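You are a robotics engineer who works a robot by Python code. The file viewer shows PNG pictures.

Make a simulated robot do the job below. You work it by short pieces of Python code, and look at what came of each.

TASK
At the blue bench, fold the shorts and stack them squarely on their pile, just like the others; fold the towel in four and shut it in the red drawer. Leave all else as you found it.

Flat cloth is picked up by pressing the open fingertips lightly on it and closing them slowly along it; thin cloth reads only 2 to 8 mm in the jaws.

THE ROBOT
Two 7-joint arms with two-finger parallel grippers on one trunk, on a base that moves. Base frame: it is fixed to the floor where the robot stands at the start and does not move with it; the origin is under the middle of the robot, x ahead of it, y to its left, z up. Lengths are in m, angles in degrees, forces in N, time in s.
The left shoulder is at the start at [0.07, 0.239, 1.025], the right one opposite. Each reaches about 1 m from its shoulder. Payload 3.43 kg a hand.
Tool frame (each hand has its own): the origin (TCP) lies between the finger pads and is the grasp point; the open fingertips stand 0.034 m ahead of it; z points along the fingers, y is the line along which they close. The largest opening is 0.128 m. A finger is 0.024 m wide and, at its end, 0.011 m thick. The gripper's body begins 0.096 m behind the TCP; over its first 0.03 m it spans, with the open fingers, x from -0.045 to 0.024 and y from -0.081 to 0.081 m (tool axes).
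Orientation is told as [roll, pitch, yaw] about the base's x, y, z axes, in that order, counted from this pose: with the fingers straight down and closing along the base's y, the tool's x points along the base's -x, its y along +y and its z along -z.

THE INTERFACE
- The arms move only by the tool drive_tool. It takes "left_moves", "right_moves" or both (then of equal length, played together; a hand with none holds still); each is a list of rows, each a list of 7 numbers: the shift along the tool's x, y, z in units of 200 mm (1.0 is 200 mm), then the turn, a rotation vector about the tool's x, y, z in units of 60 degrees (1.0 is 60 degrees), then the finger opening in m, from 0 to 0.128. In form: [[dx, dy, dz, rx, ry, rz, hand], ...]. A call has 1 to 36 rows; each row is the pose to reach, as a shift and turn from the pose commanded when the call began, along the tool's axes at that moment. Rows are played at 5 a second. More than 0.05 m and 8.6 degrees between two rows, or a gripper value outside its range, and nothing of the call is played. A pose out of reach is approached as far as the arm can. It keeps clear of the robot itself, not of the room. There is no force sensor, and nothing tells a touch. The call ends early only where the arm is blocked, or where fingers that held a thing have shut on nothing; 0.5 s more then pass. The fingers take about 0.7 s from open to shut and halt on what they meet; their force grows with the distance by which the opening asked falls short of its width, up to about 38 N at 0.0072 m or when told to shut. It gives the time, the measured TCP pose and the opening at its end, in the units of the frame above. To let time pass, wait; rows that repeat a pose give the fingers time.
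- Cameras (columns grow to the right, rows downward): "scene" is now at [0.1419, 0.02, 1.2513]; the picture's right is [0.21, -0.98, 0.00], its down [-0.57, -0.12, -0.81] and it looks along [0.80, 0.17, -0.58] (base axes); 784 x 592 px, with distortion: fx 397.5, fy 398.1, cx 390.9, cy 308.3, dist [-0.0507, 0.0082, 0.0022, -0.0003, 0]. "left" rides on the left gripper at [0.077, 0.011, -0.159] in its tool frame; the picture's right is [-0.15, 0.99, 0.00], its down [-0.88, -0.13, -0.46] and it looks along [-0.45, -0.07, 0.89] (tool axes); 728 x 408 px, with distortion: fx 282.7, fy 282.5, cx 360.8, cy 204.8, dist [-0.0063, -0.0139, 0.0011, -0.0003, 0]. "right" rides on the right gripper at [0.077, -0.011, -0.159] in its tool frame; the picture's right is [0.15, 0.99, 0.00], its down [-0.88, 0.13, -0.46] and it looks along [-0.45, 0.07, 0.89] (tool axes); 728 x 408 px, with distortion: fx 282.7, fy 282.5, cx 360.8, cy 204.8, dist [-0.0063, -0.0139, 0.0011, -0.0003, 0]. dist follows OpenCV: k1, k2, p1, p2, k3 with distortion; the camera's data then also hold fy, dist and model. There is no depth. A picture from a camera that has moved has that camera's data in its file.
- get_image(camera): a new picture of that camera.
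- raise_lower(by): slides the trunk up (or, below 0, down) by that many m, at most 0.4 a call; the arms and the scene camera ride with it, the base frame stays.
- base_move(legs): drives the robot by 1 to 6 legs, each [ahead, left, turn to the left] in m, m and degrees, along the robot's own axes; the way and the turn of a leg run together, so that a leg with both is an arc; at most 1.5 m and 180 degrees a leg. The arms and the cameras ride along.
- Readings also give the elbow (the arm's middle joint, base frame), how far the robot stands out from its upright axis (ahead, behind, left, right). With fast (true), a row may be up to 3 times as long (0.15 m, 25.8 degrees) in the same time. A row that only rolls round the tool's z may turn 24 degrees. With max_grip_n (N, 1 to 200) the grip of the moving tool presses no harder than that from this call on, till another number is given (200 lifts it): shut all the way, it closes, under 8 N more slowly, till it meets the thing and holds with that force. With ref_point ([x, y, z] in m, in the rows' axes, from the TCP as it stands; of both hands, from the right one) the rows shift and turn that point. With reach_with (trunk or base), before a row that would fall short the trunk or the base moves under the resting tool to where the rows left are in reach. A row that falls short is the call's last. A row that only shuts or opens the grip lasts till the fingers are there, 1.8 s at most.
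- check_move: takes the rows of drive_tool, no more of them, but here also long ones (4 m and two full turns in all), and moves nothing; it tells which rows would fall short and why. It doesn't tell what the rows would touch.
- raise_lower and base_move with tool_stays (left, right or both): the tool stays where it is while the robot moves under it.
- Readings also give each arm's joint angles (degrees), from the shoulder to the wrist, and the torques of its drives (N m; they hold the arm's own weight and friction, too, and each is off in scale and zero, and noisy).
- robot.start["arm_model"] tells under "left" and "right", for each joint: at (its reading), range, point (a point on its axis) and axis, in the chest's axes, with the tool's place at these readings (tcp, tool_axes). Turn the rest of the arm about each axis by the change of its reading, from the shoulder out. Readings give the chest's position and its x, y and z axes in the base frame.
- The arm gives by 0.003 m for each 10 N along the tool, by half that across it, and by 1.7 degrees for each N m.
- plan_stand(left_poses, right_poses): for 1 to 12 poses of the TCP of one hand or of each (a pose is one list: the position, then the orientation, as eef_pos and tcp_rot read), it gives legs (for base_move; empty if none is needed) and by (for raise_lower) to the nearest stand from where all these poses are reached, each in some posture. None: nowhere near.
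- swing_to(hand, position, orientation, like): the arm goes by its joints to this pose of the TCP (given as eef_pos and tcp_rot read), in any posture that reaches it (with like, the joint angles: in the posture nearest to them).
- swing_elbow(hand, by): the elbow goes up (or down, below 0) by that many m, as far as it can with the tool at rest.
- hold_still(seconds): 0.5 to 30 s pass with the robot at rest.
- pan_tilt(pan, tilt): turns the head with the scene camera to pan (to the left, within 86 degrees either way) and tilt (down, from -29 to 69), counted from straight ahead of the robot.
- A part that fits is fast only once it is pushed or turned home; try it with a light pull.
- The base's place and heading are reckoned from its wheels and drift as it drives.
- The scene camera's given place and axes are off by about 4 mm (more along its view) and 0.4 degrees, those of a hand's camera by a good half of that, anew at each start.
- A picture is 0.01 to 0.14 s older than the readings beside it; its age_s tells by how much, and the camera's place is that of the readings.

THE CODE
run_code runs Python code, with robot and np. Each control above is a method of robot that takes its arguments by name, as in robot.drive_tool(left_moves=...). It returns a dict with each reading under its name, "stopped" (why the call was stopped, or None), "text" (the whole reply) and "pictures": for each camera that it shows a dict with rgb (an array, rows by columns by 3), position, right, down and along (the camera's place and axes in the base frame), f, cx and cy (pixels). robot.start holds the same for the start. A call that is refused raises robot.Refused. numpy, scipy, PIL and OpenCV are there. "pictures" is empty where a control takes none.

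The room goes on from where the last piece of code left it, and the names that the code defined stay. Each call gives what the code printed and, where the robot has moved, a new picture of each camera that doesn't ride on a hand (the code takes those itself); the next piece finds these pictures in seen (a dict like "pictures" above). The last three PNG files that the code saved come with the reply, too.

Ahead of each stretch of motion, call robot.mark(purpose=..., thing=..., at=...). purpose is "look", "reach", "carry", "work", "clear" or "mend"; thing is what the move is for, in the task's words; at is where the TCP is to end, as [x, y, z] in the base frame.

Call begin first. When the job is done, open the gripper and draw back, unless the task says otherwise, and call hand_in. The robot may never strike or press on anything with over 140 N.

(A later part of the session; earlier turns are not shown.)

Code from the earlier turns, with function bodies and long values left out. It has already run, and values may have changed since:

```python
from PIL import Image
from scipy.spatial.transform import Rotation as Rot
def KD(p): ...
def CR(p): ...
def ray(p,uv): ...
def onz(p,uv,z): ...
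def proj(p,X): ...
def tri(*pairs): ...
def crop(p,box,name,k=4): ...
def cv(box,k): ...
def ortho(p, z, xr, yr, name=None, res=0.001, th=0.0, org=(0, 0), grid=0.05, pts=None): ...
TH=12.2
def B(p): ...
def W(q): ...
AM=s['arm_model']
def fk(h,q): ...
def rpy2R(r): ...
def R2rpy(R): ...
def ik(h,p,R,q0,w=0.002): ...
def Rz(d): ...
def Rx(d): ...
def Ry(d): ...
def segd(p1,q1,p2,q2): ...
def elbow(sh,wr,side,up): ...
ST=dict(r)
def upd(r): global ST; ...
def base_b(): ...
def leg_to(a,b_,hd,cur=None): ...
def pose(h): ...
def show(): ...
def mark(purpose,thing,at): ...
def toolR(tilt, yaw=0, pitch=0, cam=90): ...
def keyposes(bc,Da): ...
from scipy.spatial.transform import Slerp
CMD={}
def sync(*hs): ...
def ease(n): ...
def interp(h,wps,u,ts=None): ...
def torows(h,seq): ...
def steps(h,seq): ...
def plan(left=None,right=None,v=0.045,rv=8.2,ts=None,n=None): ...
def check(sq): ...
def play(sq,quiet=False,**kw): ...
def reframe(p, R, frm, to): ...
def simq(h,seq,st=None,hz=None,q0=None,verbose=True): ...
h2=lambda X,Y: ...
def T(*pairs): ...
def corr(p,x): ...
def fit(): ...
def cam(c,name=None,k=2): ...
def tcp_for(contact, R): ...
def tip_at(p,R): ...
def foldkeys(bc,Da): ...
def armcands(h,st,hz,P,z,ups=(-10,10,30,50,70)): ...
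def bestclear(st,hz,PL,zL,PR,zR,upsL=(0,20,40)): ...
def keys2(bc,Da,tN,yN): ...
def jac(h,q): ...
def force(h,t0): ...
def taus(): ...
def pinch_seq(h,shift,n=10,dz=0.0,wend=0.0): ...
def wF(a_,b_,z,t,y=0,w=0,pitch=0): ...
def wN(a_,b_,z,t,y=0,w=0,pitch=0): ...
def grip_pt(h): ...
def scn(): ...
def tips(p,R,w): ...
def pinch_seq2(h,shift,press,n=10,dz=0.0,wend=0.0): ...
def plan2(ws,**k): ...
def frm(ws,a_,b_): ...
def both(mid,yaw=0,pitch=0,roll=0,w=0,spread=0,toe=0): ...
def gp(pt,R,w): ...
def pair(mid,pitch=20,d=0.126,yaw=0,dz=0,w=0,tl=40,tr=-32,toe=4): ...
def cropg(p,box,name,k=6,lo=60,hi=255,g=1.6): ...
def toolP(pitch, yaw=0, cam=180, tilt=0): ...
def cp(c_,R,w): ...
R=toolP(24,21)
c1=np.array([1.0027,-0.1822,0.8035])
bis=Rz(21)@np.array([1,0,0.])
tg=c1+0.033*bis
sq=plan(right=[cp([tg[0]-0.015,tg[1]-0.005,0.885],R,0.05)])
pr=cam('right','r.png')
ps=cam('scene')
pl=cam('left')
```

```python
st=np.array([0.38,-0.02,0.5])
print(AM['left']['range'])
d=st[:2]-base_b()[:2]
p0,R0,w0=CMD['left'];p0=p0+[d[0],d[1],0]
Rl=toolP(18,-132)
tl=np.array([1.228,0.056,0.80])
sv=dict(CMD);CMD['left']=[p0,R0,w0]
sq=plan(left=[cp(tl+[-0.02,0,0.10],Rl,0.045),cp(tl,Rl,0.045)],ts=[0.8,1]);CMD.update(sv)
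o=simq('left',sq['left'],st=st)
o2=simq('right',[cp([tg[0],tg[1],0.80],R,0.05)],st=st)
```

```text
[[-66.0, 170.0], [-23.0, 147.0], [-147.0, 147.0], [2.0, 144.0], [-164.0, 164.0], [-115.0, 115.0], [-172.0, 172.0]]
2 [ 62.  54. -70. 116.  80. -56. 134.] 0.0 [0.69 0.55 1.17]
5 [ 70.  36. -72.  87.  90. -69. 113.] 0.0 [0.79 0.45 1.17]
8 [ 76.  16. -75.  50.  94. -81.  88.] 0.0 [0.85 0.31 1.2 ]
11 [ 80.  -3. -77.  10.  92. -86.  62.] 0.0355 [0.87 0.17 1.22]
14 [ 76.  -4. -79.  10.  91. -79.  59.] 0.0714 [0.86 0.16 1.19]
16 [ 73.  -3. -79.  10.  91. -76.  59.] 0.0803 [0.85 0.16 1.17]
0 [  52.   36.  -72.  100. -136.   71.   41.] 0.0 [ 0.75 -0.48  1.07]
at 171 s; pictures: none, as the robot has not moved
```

```python
for st in ([0.34,-0.03,0.5],[0.38,-0.02,0.5]):
  st=np.array(st)
  d=st[:2]-base_b()[:2]
  p0,R0,w0=CMD['left'];p0=p0+[d[0],d[1],0]
  Rl=toolP(28,-5)
  tl=np.array([1.218,0.056,0.80])
  sv=dict(CMD);CMD['left']=[p0,R0,w0]
  sq=plan(left=[cp(tl+[-0.02,0,0.10],Rl,0.045),cp(tl,Rl,0.045)],ts=[0.8,1]);CMD.update(sv)
  print(st)
  o=simq('left',sq['left'],st=st)
  o2=simq('right',[cp([tg[0],tg[1],0.80],toolP(25,67),0.05)],st=st)
print(AM['left']['point'],AM['left']['tcp'])
```

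```text
[ 0.34 -0.03  0.5 ]
2 [ 58.  56. -68. 122.  66. -54. 157.] 0.0 [0.63 0.55 1.16]
5 [ 50.  35. -49. 105.  52. -73. 170.] 0.0 [0.7  0.44 1.07]
8 [ 45.   9. -26.  87.  27. -87. 170.] 0.0 [0.72 0.27 1.01]
11 [ 49. -12.  -1.  67.  -5. -85. 170.] 0.0 [0.74 0.12 1.03]
14 [ 56. -21.  25.  48. -27. -71. 170.] 0.0077 [0.76 0.07 1.08]
17 [ 59. -21.  40.  34. -39. -57. 170.] 0.0047 [0.77 0.08 1.1 ]
0 [  56.   33.  -70.   80. -106.   63.  -26.] 0.0 [ 0.73 -0.48  1.09]
[ 0.38 -0.02  0.5 ]
2 [ 58.  56. -68. 123.  64. -54. 160.] 0.0 [0.67 0.56 1.16]
5 [ 44.  30. -40. 108.  47. -80. 170.] 0.0 [0.73 0.42 1.03]
8 [ 41.   3. -20.  91.  19. -93. 170.] 0.0 [0.75 0.24 0.98]
11 [ 45. -19.   6.  73. -16. -88. 170.] 0.0 [0.76 0.08 1.02]
14 [ 47. -21.  17.  58. -22. -74. 170.] 0.0132 [0.76 0.08 1.03]
16 [ 47. -21.  20.  53. -23. -69. 170.] 0.0119 [0.76 0.08 1.03]
0 [  55.   38.  -72.   89. -108.   62.  -21.] 0.0 [ 0.75 -0.5   1.09]
[[0.066, 0.1619, 0.0008], [0.066, 0.238, 0.0009], [0.1109, 0.3581, 0.0093], [0.2455, 0.6268, 0.0362], [0.3253, 0.5501, 0.0566], [0.4363, 0.3522, 0.0869], [0.4368, 0.3524, 0.0319]] [0.4383, 0.3528, -0.1491]
at 171 s; pictures: none, as the robot has not moved
```

```python
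st=np.array([0.38,-0.02,0.5])
d=st[:2]-base_b()[:2]
p0,R0,w0=CMD['left'];p0=p0+[d[0],d[1],0]
Rl=toolP(28,-5,cam=0)
sv=dict(CMD);CMD['left']=[p0,R0,w0]
sq=plan(left=[cp(tl+[-0.02,0,0.10],Rl,0.045),cp(tl,Rl,0.045)],ts=[0.8,1]);CMD.update(sv)
o=simq('left',sq['left'],st=st)
def simpath(h,wps,q0,st,hz=None,n=6):
    # wps: list of (p,R,w), first is the start
    q=np.array(q0,float)
    for k in range(1,len(wps)):
        seq=[[wps[k-1][0]+(wps[k][0]-wps[k-1][0])*t,Slerp([0,1],Rot.from_matrix([wps[k-1][1],wps[k][1]]))(t).as_matrix(),0] for t in np.linspace(1/n,1,n)]
        o=simq(h,seq,st=st,hz=hz,q0=q,verbose=False);q=o[-1][0]
        print(' ',h,k,wps[k][0].round(2),q.round(0),'maxerr',round(max(x[1] for x in o),4),'elbow',o[-1][2].round(2),'max b',round(max(x[2][1] for x in o),2))
    return q
ql=o[-1][0]
qr=simq('right',[cp([tg[0],tg[1],0.80],toolP(25,67),0.05)],st=st)[-1][0]
st2=np.array([0.17,0.0,20])
for h,q0,w0_,b_,Rf in (('left',ql,cp(tl,Rl,0),0.68,lambda pit:toolR(-20,0,pit,cam=90)),('right',qr,cp([tg[0],tg[1],0.80],toolP(25,67),0),0.18,lambda pit:toolR(-20,0,pit,cam=-90))):
    s0=reframe(w0_[0],w0_[1],st,st2)
    simpath(h,[(s0[0],s0[1],0),gp([0.75,b_,1.22],Rf(45),0),gp([0.58,b_,1.1],Rf(30),0),gp([0.6,b_,0.9],Rf(20),0),gp([0.88,b_,0.9],Rf(35),0),gp([0.75,b_,0.96],Rf(10),0),gp([0.61,b_,0.82],Rf(-10),0)],q0,st2)
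```

```text
2 [ 62.  56. -71. 121.  73. -56. 133.] 0.0 [0.68 0.56 1.17]
5 [ 71.  41. -76. 103.  73. -64. 110.] 0.0 [0.77 0.48 1.18]
8 [ 76.  29. -82.  87.  70. -67.  88.] 0.0 [0.82 0.4  1.2 ]
11 [ 79.  20. -89.  74.  65. -66.  68.] 0.0 [0.85 0.34 1.21]
14 [ 78.  15. -94.  66.  60. -61.  54.] 0.0 [0.86 0.3  1.2 ]
17 [ 72.  11. -95.  54.  59. -53.  50.] 0.0 [0.85 0.27 1.15]
18 [ 72.  10. -95.  52.  59. -52.  49.] 0.0 [0.85 0.26 1.15]
0 [  55.   38.  -72.   89. -108.   62.  -21.] 0.0 [ 0.75 -0.5   1.09]
  left 1 [0.73 0.67 1.24] [ 87.  59. -68.  98.  57. -74. 116.] maxerr 0.0 elbow [0.26 0.66 1.29] max b 0.66
  left 2 [0.57 0.67 1.12] [ 79.  77. -73. 117.  61. -77. 117.] maxerr 0.0 elbow [0.13 0.68 1.27] max b 0.68
  left 3 [0.59 0.67 0.92] [ 66.  66. -82. 105.  50. -69. 121.] maxerr 0.0 elbow [0.19 0.67 1.21] max b 0.68
  left 4 [0.86 0.67 0.92] [ 70.  35. -79.  57.  48. -50. 111.] maxerr 0.0 elbow [0.41 0.57 1.17] max b 0.66
  left 5 [0.75 0.67 0.99] [ 79.  43. -83.  72.  61. -81. 103.] maxerr 0.0 elbow [0.37 0.61 1.23] max b 0.61
  left 6 [0.61 0.67 0.85] [ 69.  46. -90.  75.  62. -86. 102.] maxerr 0.0 elbow [0.33 0.62 1.17] max b 0.62
  right 1 [0.73 0.17 1.24] [  90.   22.  -70.  127. -128.  108.   13.] maxerr 0.0 elbow [ 0.74 -0.19  1.3 ] max b -0.19
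  right 2 [0.57 0.17 1.12] [  84.   10.  -79.  141. -120.  113.   45.] maxerr 0.0 elbow [ 0.73 -0.1   1.25] max b -0.1
  right 3 [0.59 0.17 0.92] [  67.   20.  -95.  131. -143.   91.   35.] maxerr 0.0 elbow [ 0.71 -0.19  1.12] max b -0.11
  right 4 [0.86 0.17 0.92] [  73.   29.  -95.  100. -145.   64.   10.] maxerr 0.0 elbow [ 0.73 -0.24  1.17] max b -0.21
  right 5 [0.75 0.17 0.99] [  79.   30.  -88.  110. -114.   72.   11.] maxerr 0.0 elbow [ 0.74 -0.25  1.21] max b -0.24
  right 6 [0.61 0.17 0.85] [  63.   28.  -92.  110. -112.   63.   14.] maxerr 0.0 elbow [ 0.7  -0.24  1.11] max b -0.24
at 171 s; pictures: none, as the robot has not moved
```

```python
mark('reach','towel',tcp_for(tl,Rl))
lg=leg_to(0.38,-0.02,0.5);print(lg)
r=upd(robot.base_move(legs=[lg],tool_stays='right'));sync();show()
pl1=cam('left','l.png');ps1=cam('scene','s.png');pr1=cam('right')
```

```text
[0.1837756501014418, 0.07293716668632667, 0.0]
t 175.7 stopped None base [ 0.3798 -0.0195  0.6   ] chest z 1.2844
left [0.8913 0.1785 1.0014] rpy [-29.7  31.4  73.7] w 0.0488 elbow [0.622 0.597 1.178] 
   q [56.2, 64.9, -68.7, 130.9, 69.8, -49.6, 145.9] tau [16.78, 7.83, 9.17, 2.47, -0.02, 0.79, -0.04]
right [ 1.014  -0.1776  0.9212] rpy [   0.2   23.8 -158.9] w 0.0492 elbow [ 0.757 -0.506  1.11 ] 
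   q [58.0, 39.8, -69.7, 110.9, -130.2, 80.2, 45.4] tau [21.21, 6.48, 10.11, 5.11, 0.03, -0.77, 0.11]
at 176 s; pictures: scene, l.png, s.png
```

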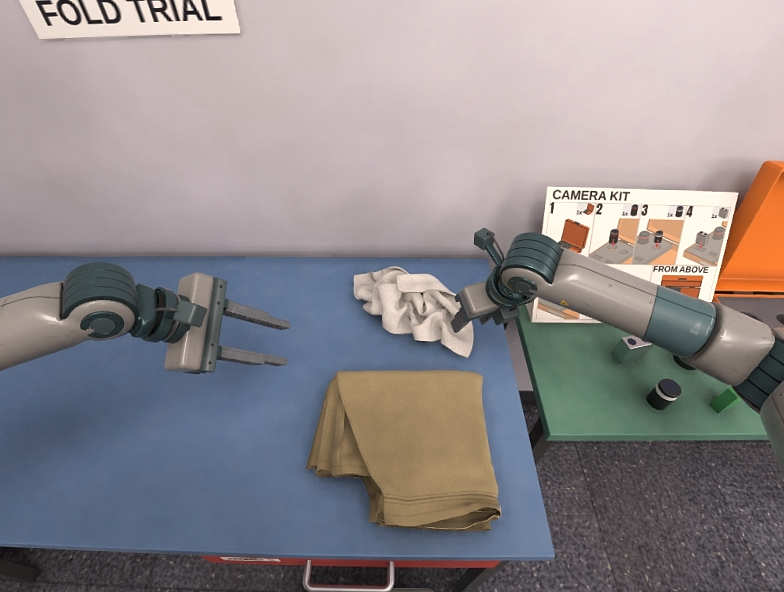

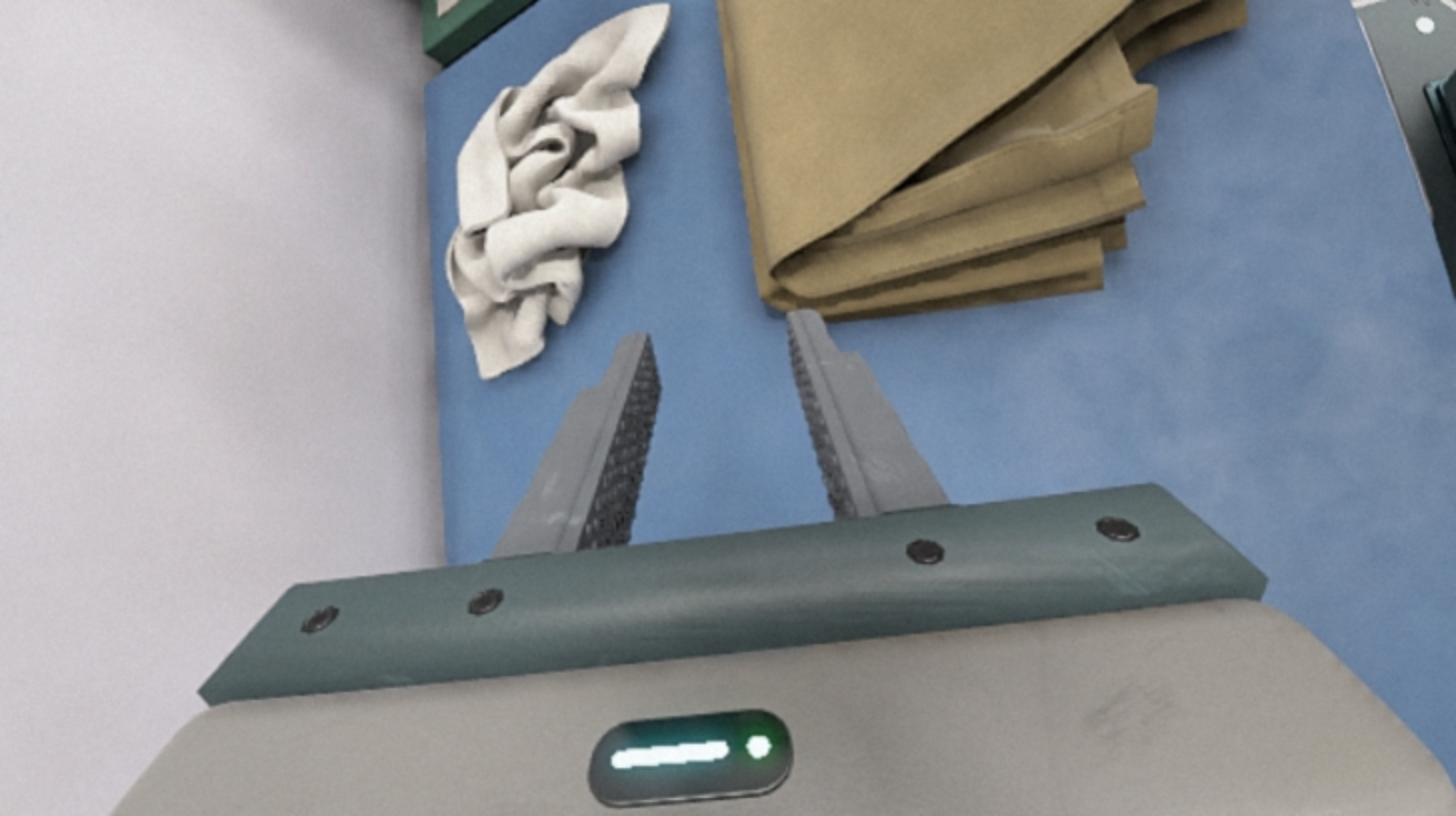

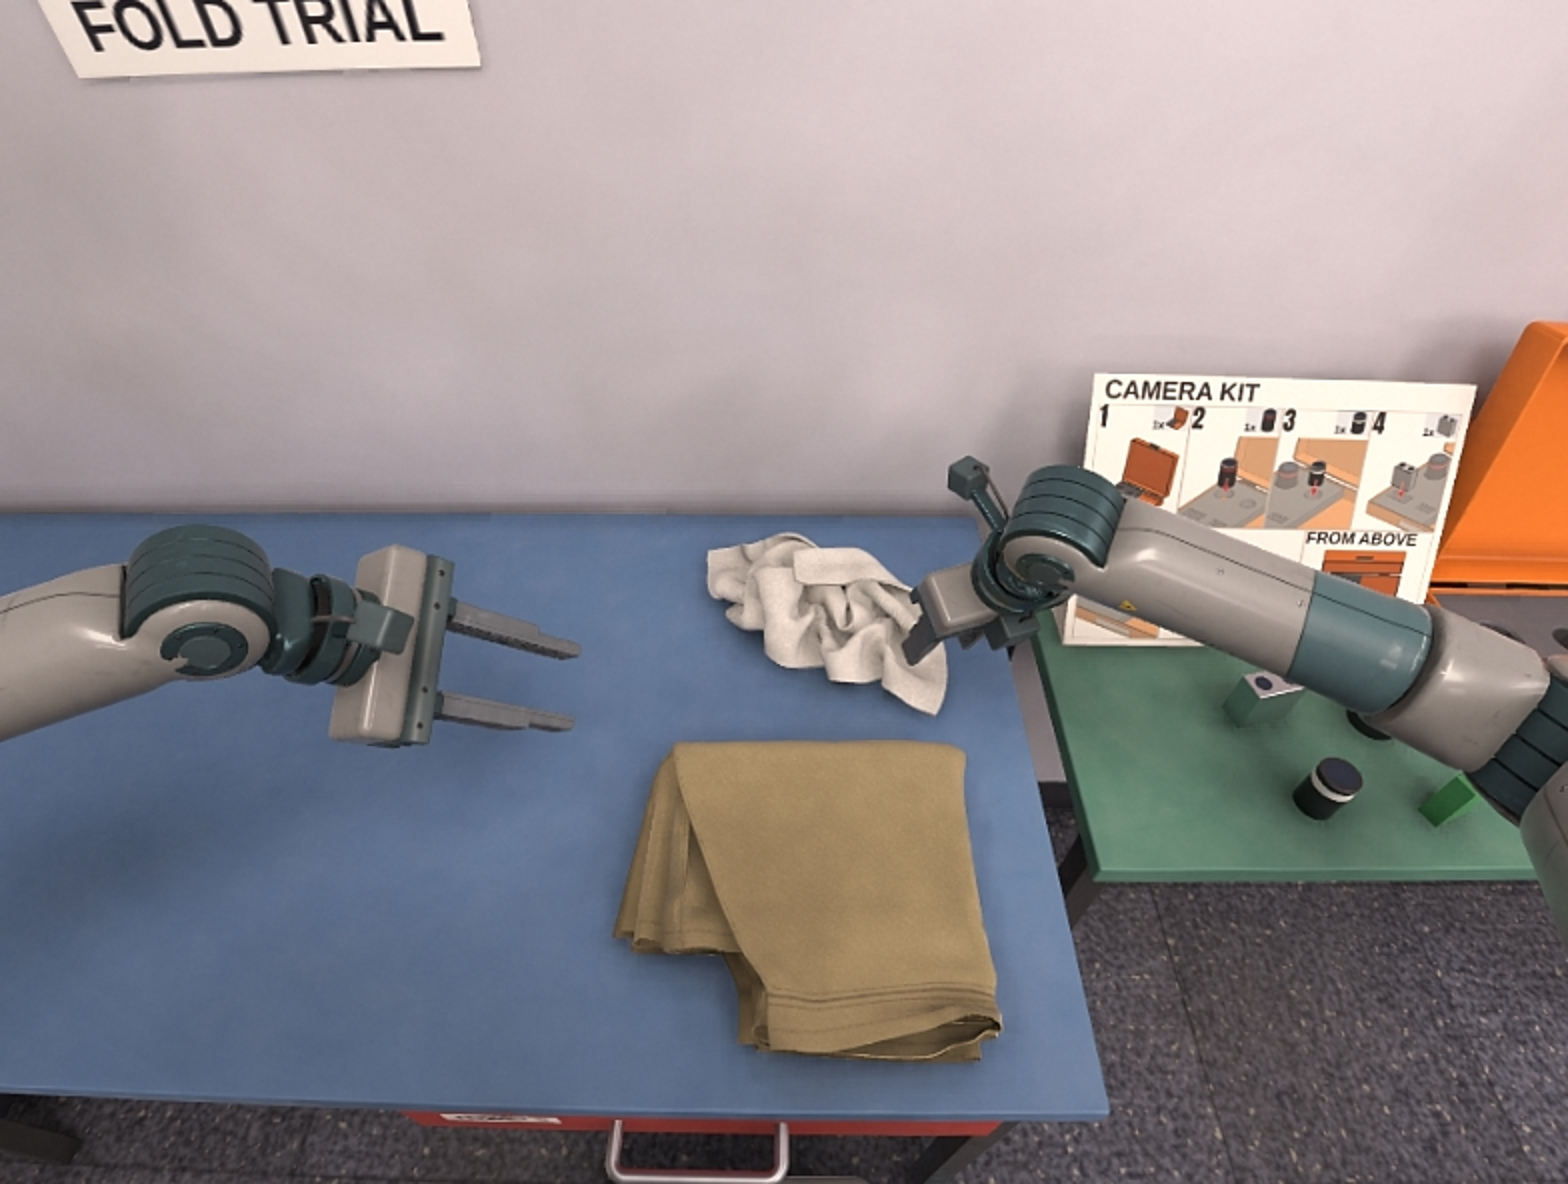

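```python
crop(ps1,(345,258,485,365),'a.png',10)
crop(pl1,(210,0,345,200),'b.png',7)
```

```text
at 176 s; pictures: a.png, b.png
```

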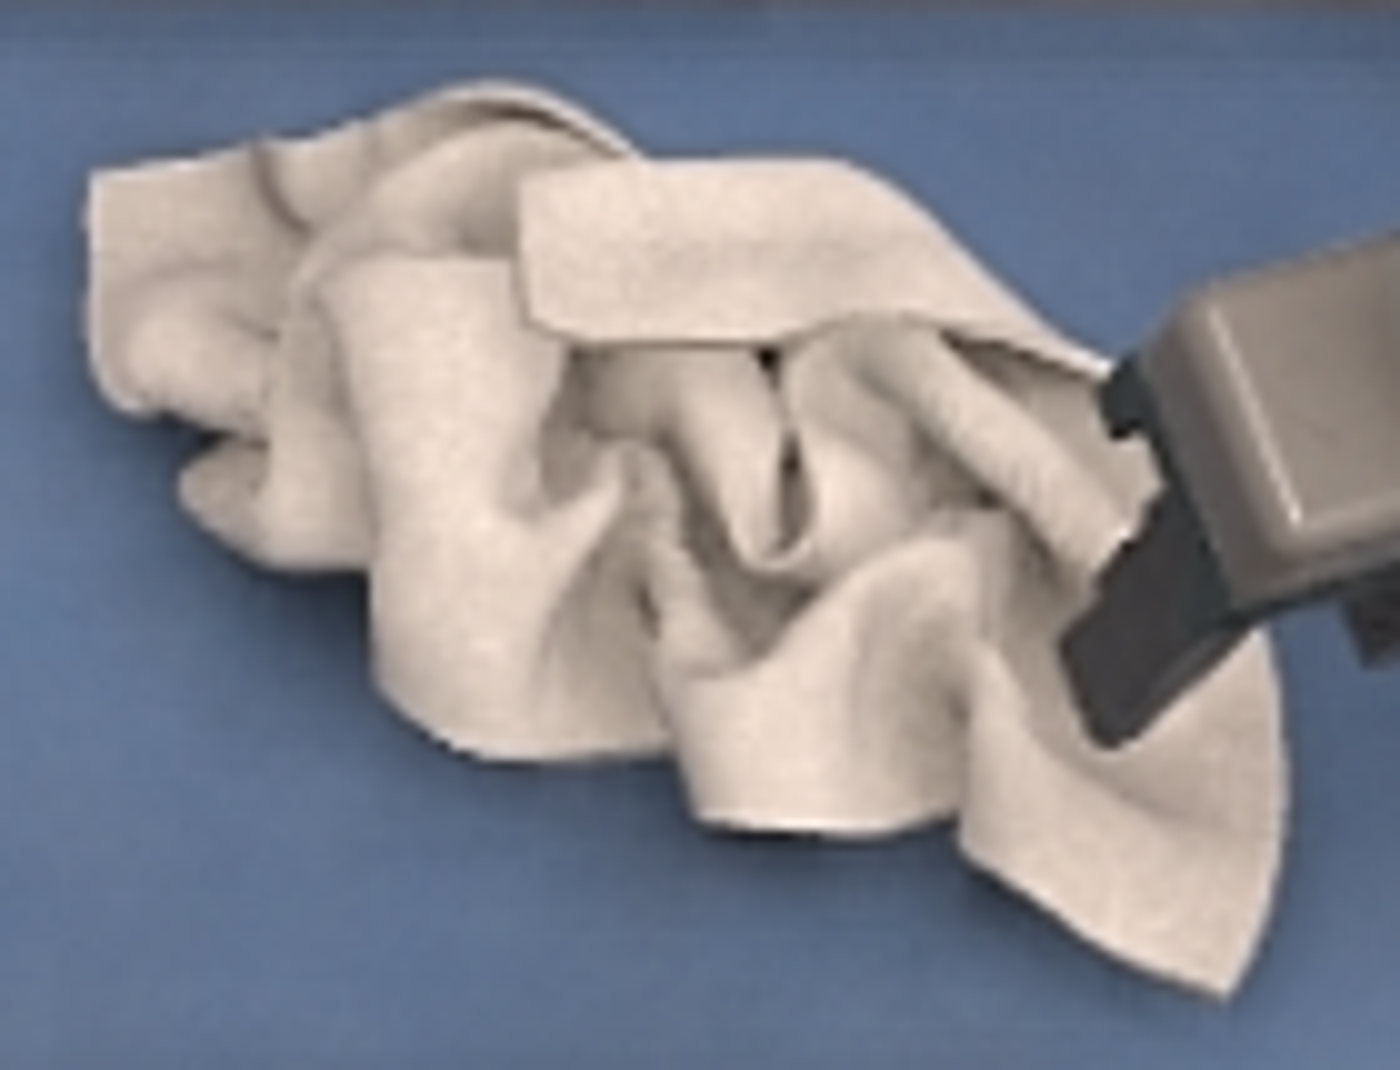

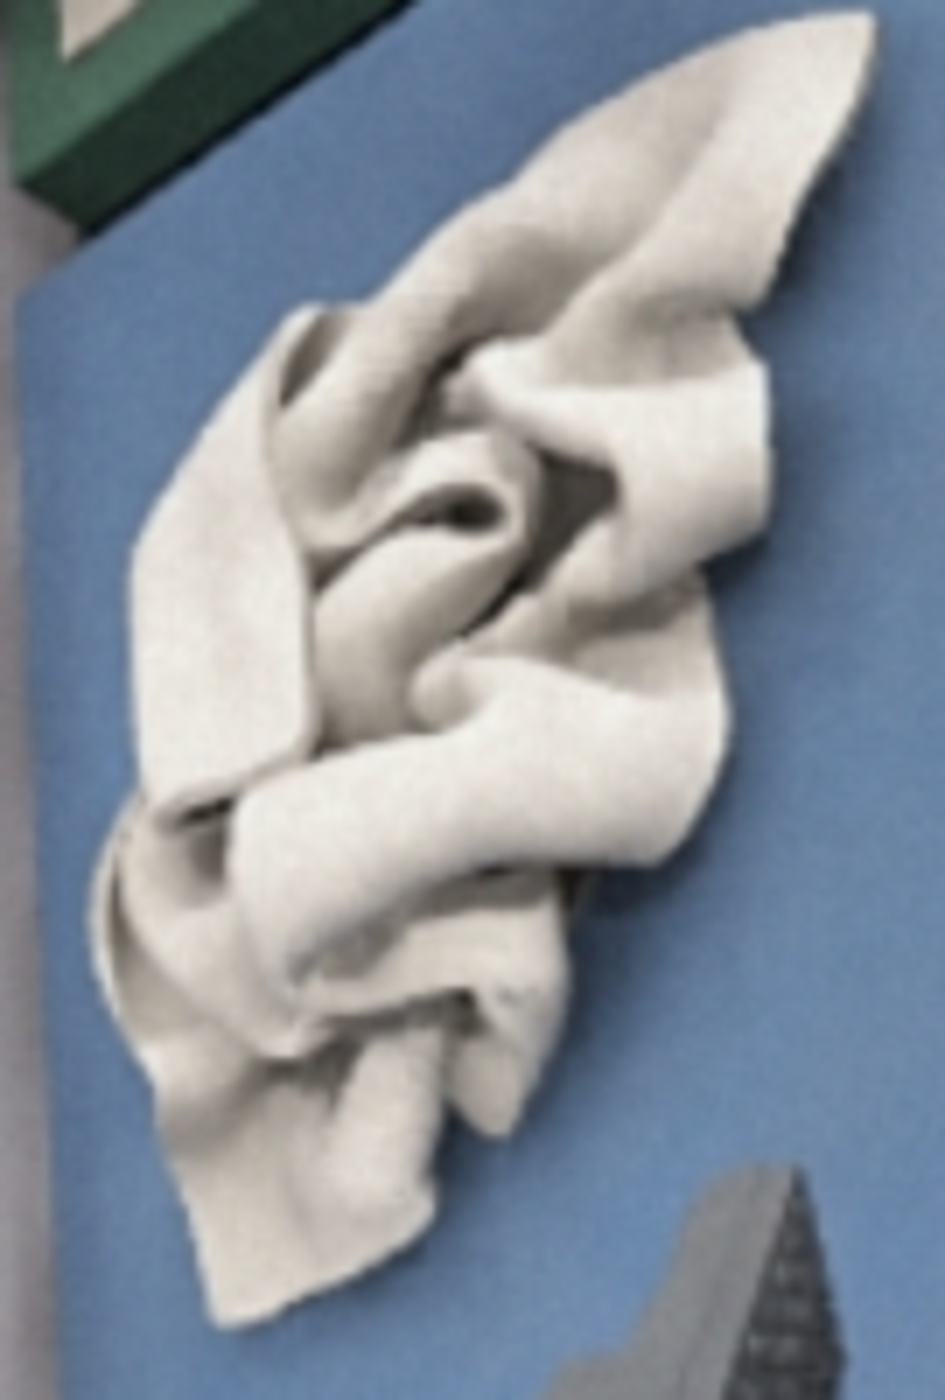

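```python
Rl=toolP(28,-5,cam=0)
Rm=Slerp([0,1],Rot.from_matrix([CMD['left'][1],Rl]))(0.72).as_matrix()
sq=plan(left=[cp([1.135,0.095,0.915],Rm,0.045)],right=[cp([1.022,-0.175,0.86],toolP(25,45),0.044)])
check(sq)
play(sq)
pl2=cam('left','l.png');pr2=cam('right','r.png');ps2=cam('scene')
```

```text
12 rows: every row is in reach
t 179.5 stopped None base [ 0.3798 -0.0195  0.6   ] chest z 1.2848
left [1.1334 0.1041 0.9491] rpy [-17.3 -16.2  21.4] w 0.0458 elbow [0.824 0.402 1.192] 
   q [75.9, 28.7, -84.8, 84.4, 65.9, -66.4, 76.4] tau [29.25, 1.56, 10.5, 2.55, -0.17, 0.44, -0.06]
right [ 1.0192 -0.1773  0.895 ] rpy [   0.2   25.  -135.2] w 0.0432 elbow [ 0.746 -0.521  1.114] 
   q [57.8, 42.5, -71.7, 105.4, -120.6, 67.6, 16.0] tau [21.7, 7.3, 10.26, 5.32, 0.08, -0.71, 0.1]
err left [ 0.0008 -0.0008 -0.0001]
err right [ 0.0003  0.0008 -0.0005]
at 179 s; pictures: scene, l.png, r.png
```

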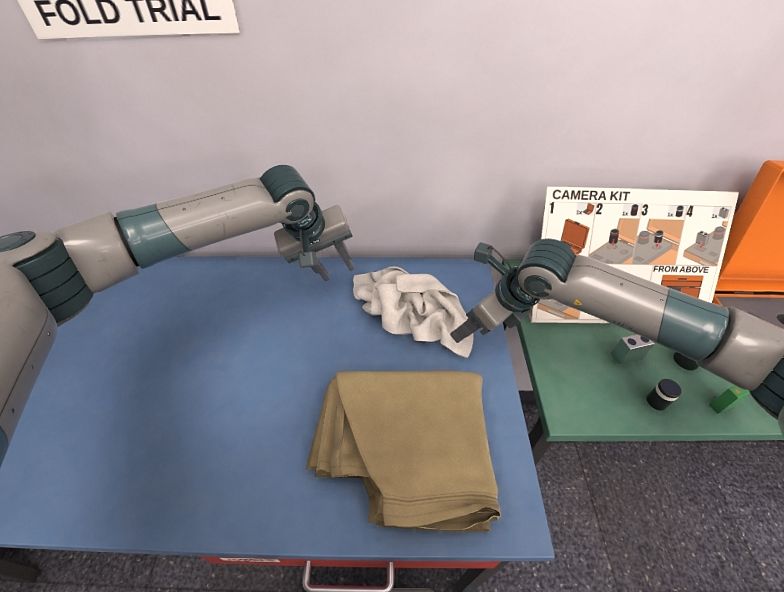

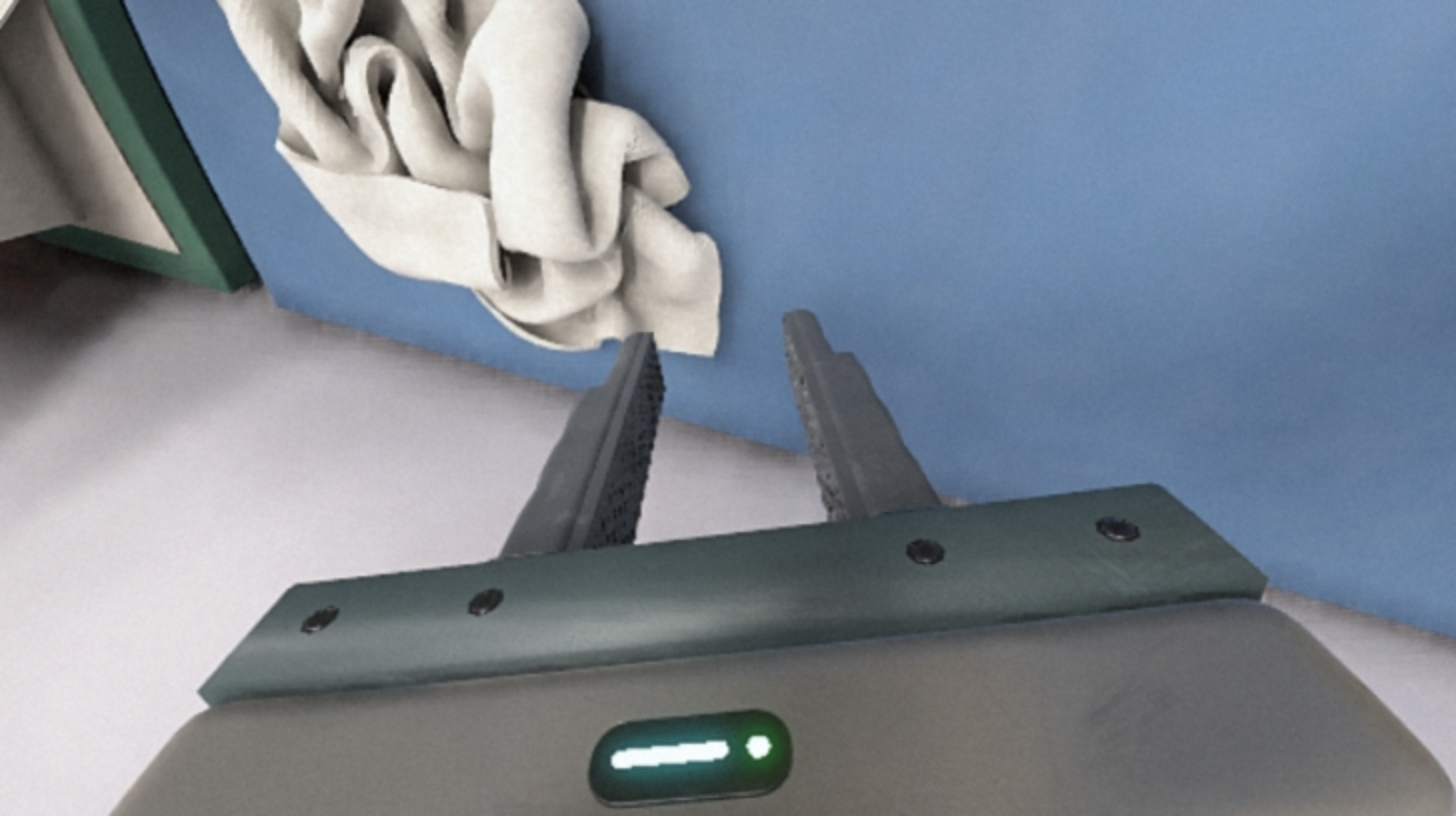

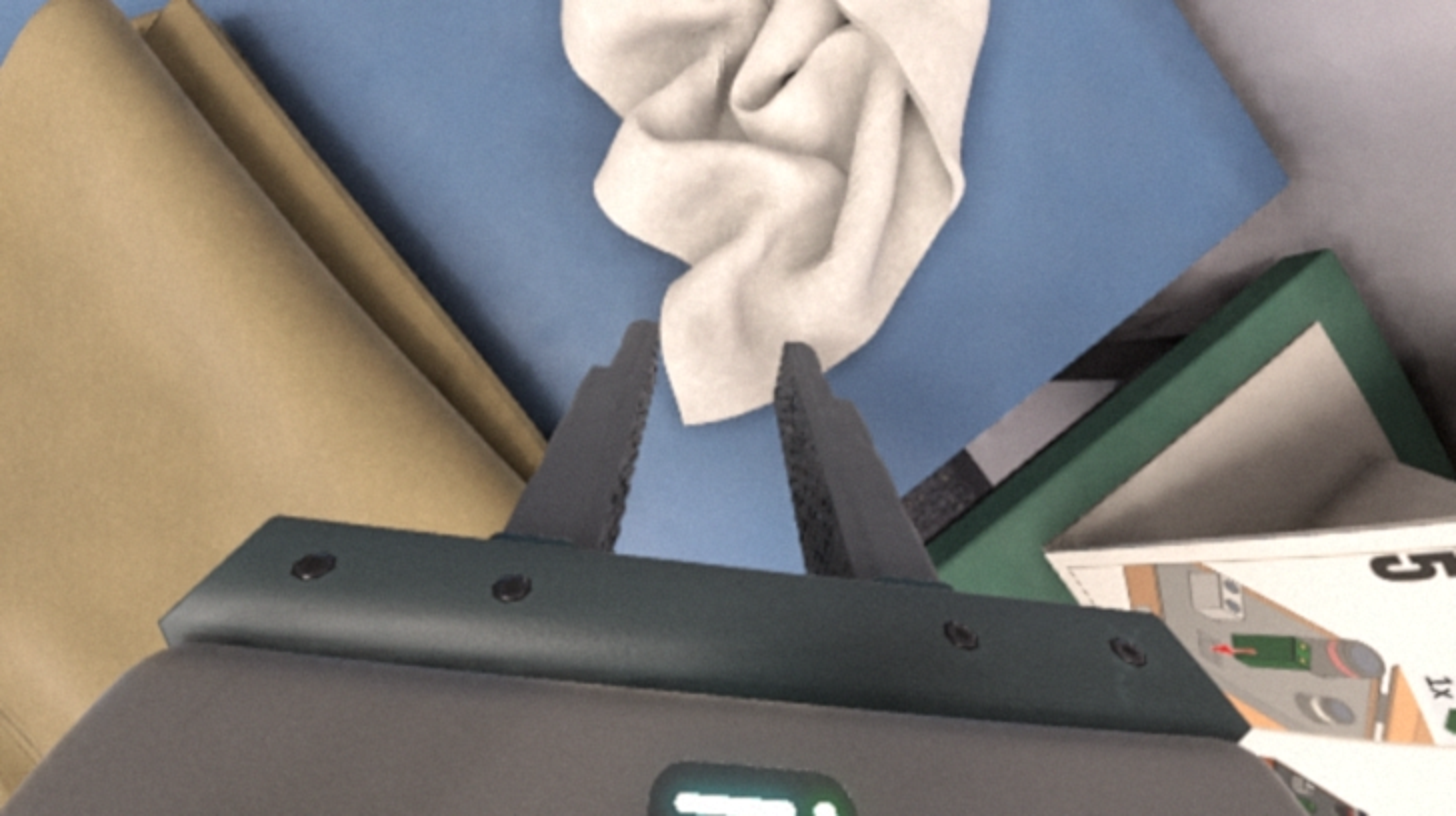

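```python
im=Image.fromarray(pl2['rgb']).crop((130,0,380,190));im=im.resize((1500,1140),Image.LANCZOS).rotate(180);im.save('a.png')
```

```text
at 179 s; pictures: a.png
```

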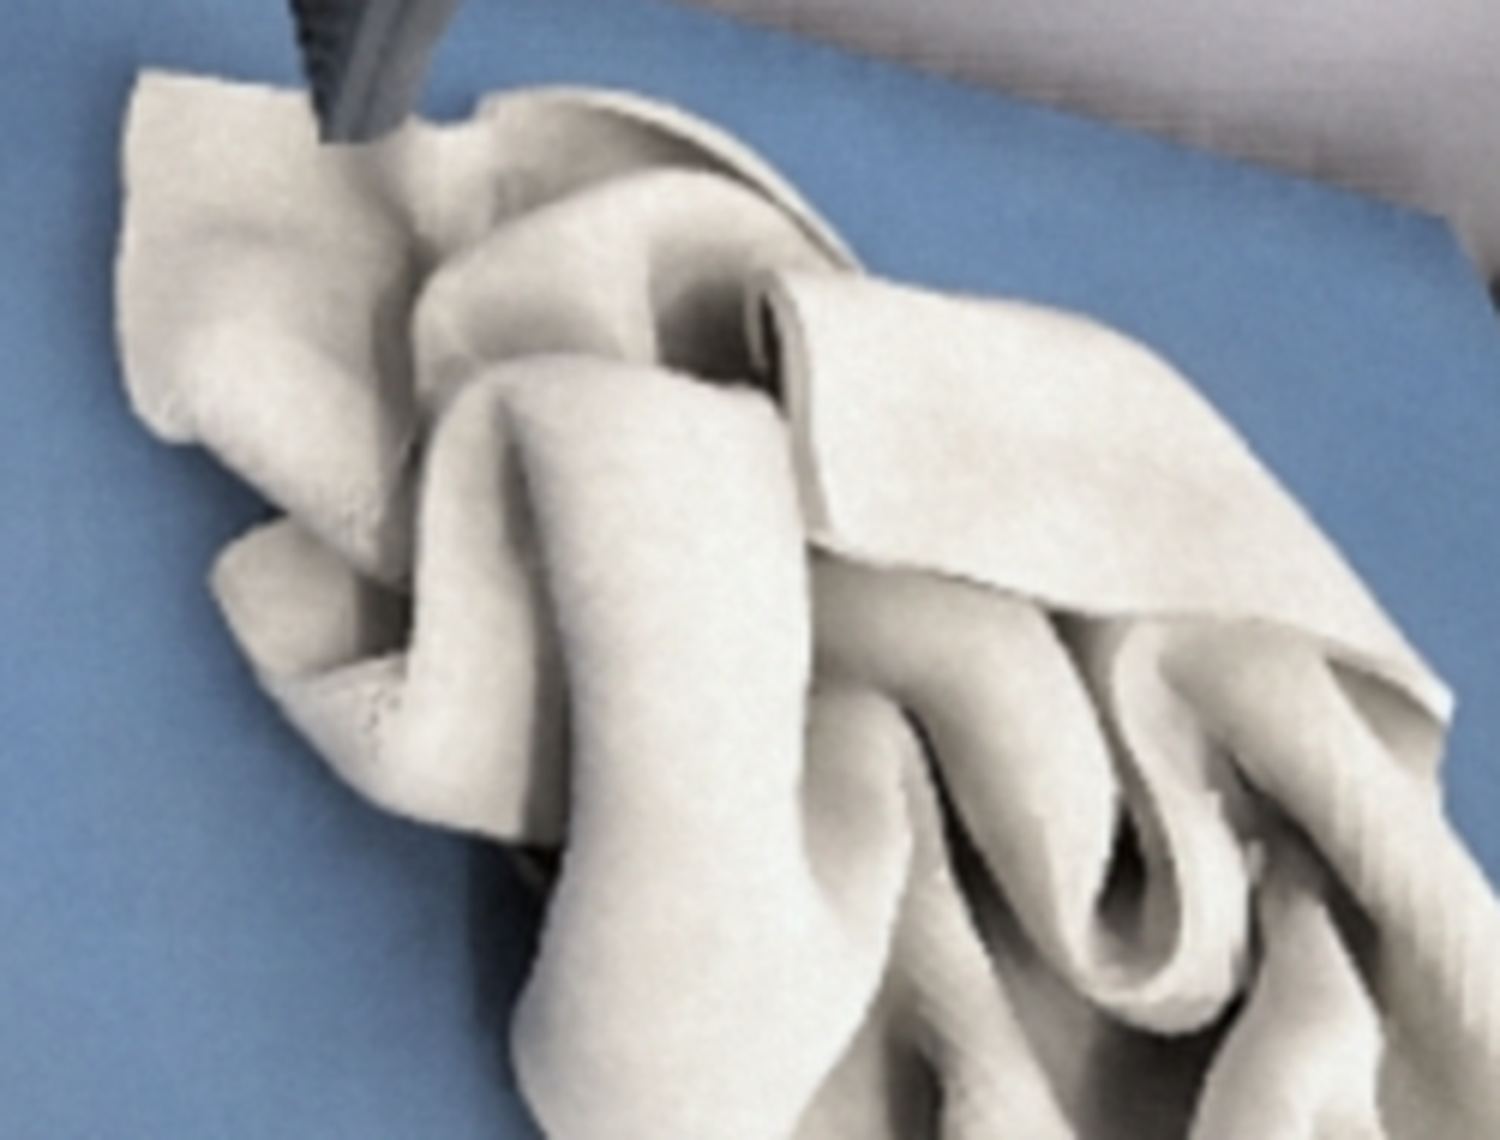

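```python
ortho(pr2,0.803,(0.96,1.14),(-0.24,-0.06),'o.png',th=TH,res=0.0002)
print(T((pr2,h2(685,424)),(ps2,cv((345,258),10)(1230,995))),B(onz(pr2,h2(685,424),0.803)))
print(T((pr2,h2(663,300)),(ps2,cv((345,258),10)(1000,875))))
print(T((pl2,(130+(1500-825)/6-.5,(1140-545)/6-.5)),(ps2,cv((345,258),10)(535,325))))
```

```text
(array([ 1.0034, -0.1828,  0.8049]), [0.0, 0.0]) [ 1.0033 -0.1829  0.803 ]
(array([ 1.0294, -0.1335,  0.8126]), [0.0016, 0.0016])
(array([ 1.1493, -0.0336,  0.8552]), [0.0012, 0.0012])
at 179 s; pictures: o.png
```

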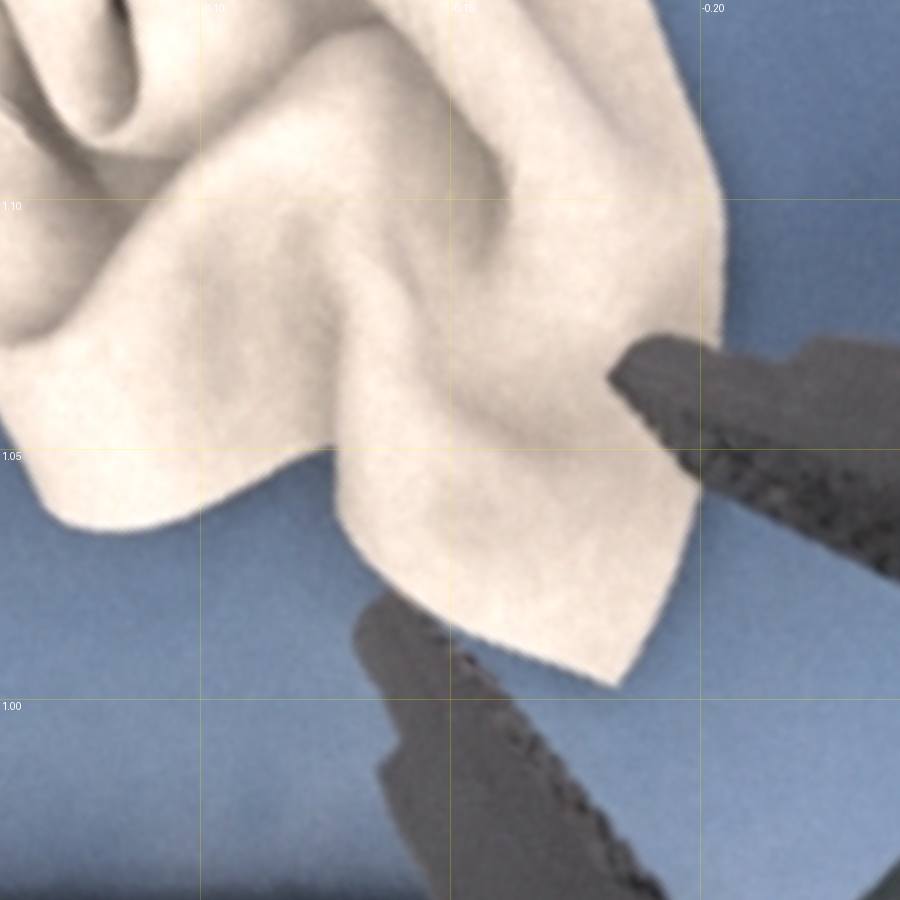

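```python
c1=np.array([1.0034,-0.1828,0.8005]);e1=Rz(66)@np.array([1,0,0.]);e2=Rz(-24)@np.array([1,0,0.])
tg=c1+0.016*e1+0.026*e2
Rr=toolP(22,66)
mark('reach','towel',tcp_for(tg,Rr))
T0={'right':np.array(ST['right_joint torques']),'left':np.array(ST['left_joint torques'])}
sq=plan(right=[cp(tg+[0,0,0.014],Rr,0.04),cp(tg,Rr,0.04)],ts=[0.65,1],n=7)
print(steps('right',sq['right']))
play(sq)
print(force('right',T0['right']))
pr=cam('right','r.png')
```

```text
(np.float64(0.015116813974145587), np.float64(6.526407110106188))
t 181.1 stopped None base [ 0.3798 -0.0195  0.6   ] chest z 1.285
left [1.1329 0.1042 0.9498] rpy [-17.3 -16.2  21.5] w 0.0458 elbow [0.824 0.402 1.193] 
   q [75.9, 28.8, -84.8, 84.4, 65.9, -66.4, 76.4] tau [29.19, 0.21, 10.87, 1.82, -0.14, 0.56, -0.05]
right [ 1.0336 -0.1809  0.8394] rpy [  -0.1   22.3 -114.1] w 0.0403 elbow [ 0.758 -0.502  1.106] 
   q [57.9, 39.2, -74.8, 91.1, -108.1, 63.0, -17.3] tau [19.4, 7.26, 7.89, 4.06, 0.24, -0.49, 0.06]
err right [0.001  0.0002 0.0033]
[-0.3 -0.8  5.1]
at 181 s; pictures: scene, r.png
```

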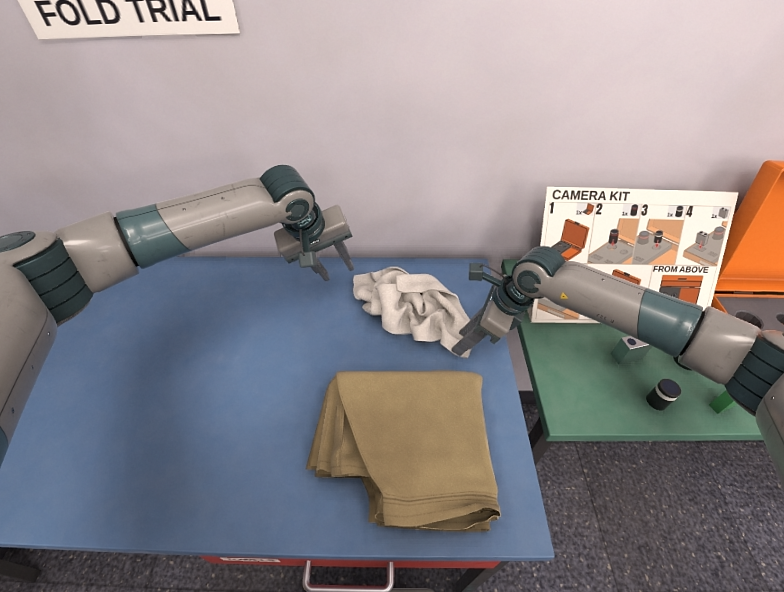

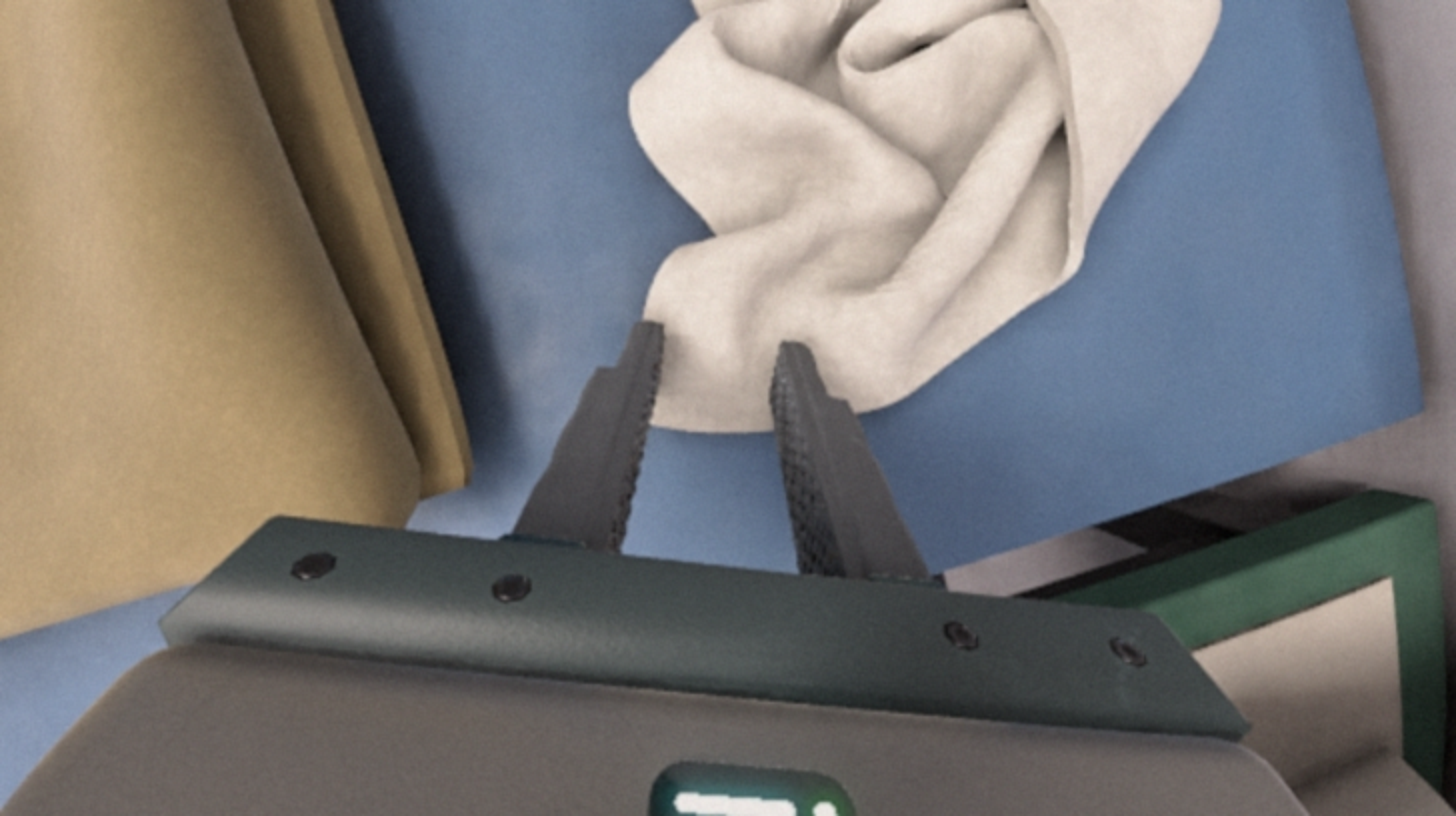

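```python
play({'right':pinch_seq('right',0.016*e2,n=9)})
pr=cam('right','r.png')
```

```text
t 183.2 stopped None base [ 0.3798 -0.0195  0.6   ] chest z 1.2848
left [1.1331 0.1045 0.9494] rpy [-17.3 -16.2  21.5] w 0.0458 elbow [0.824 0.402 1.192] 
   q [75.8, 28.7, -84.8, 84.3, 65.9, -66.4, 76.3] tau [28.95, 1.1, 10.72, 2.29, -0.15, 0.48, -0.07]
right [ 1.0475 -0.1859  0.8393] rpy [   0.1   22.2 -113.8] w 0.0044 elbow [ 0.762 -0.496  1.107] 
   q [58.5, 38.4, -74.6, 88.1, -106.8, 63.1, -20.1] tau [20.72, 7.85, 7.55, 3.3, -0.29, -0.19, 0.06]
err right [0.0002 0.0017 0.0032]
at 183 s; pictures: scene, r.png
```

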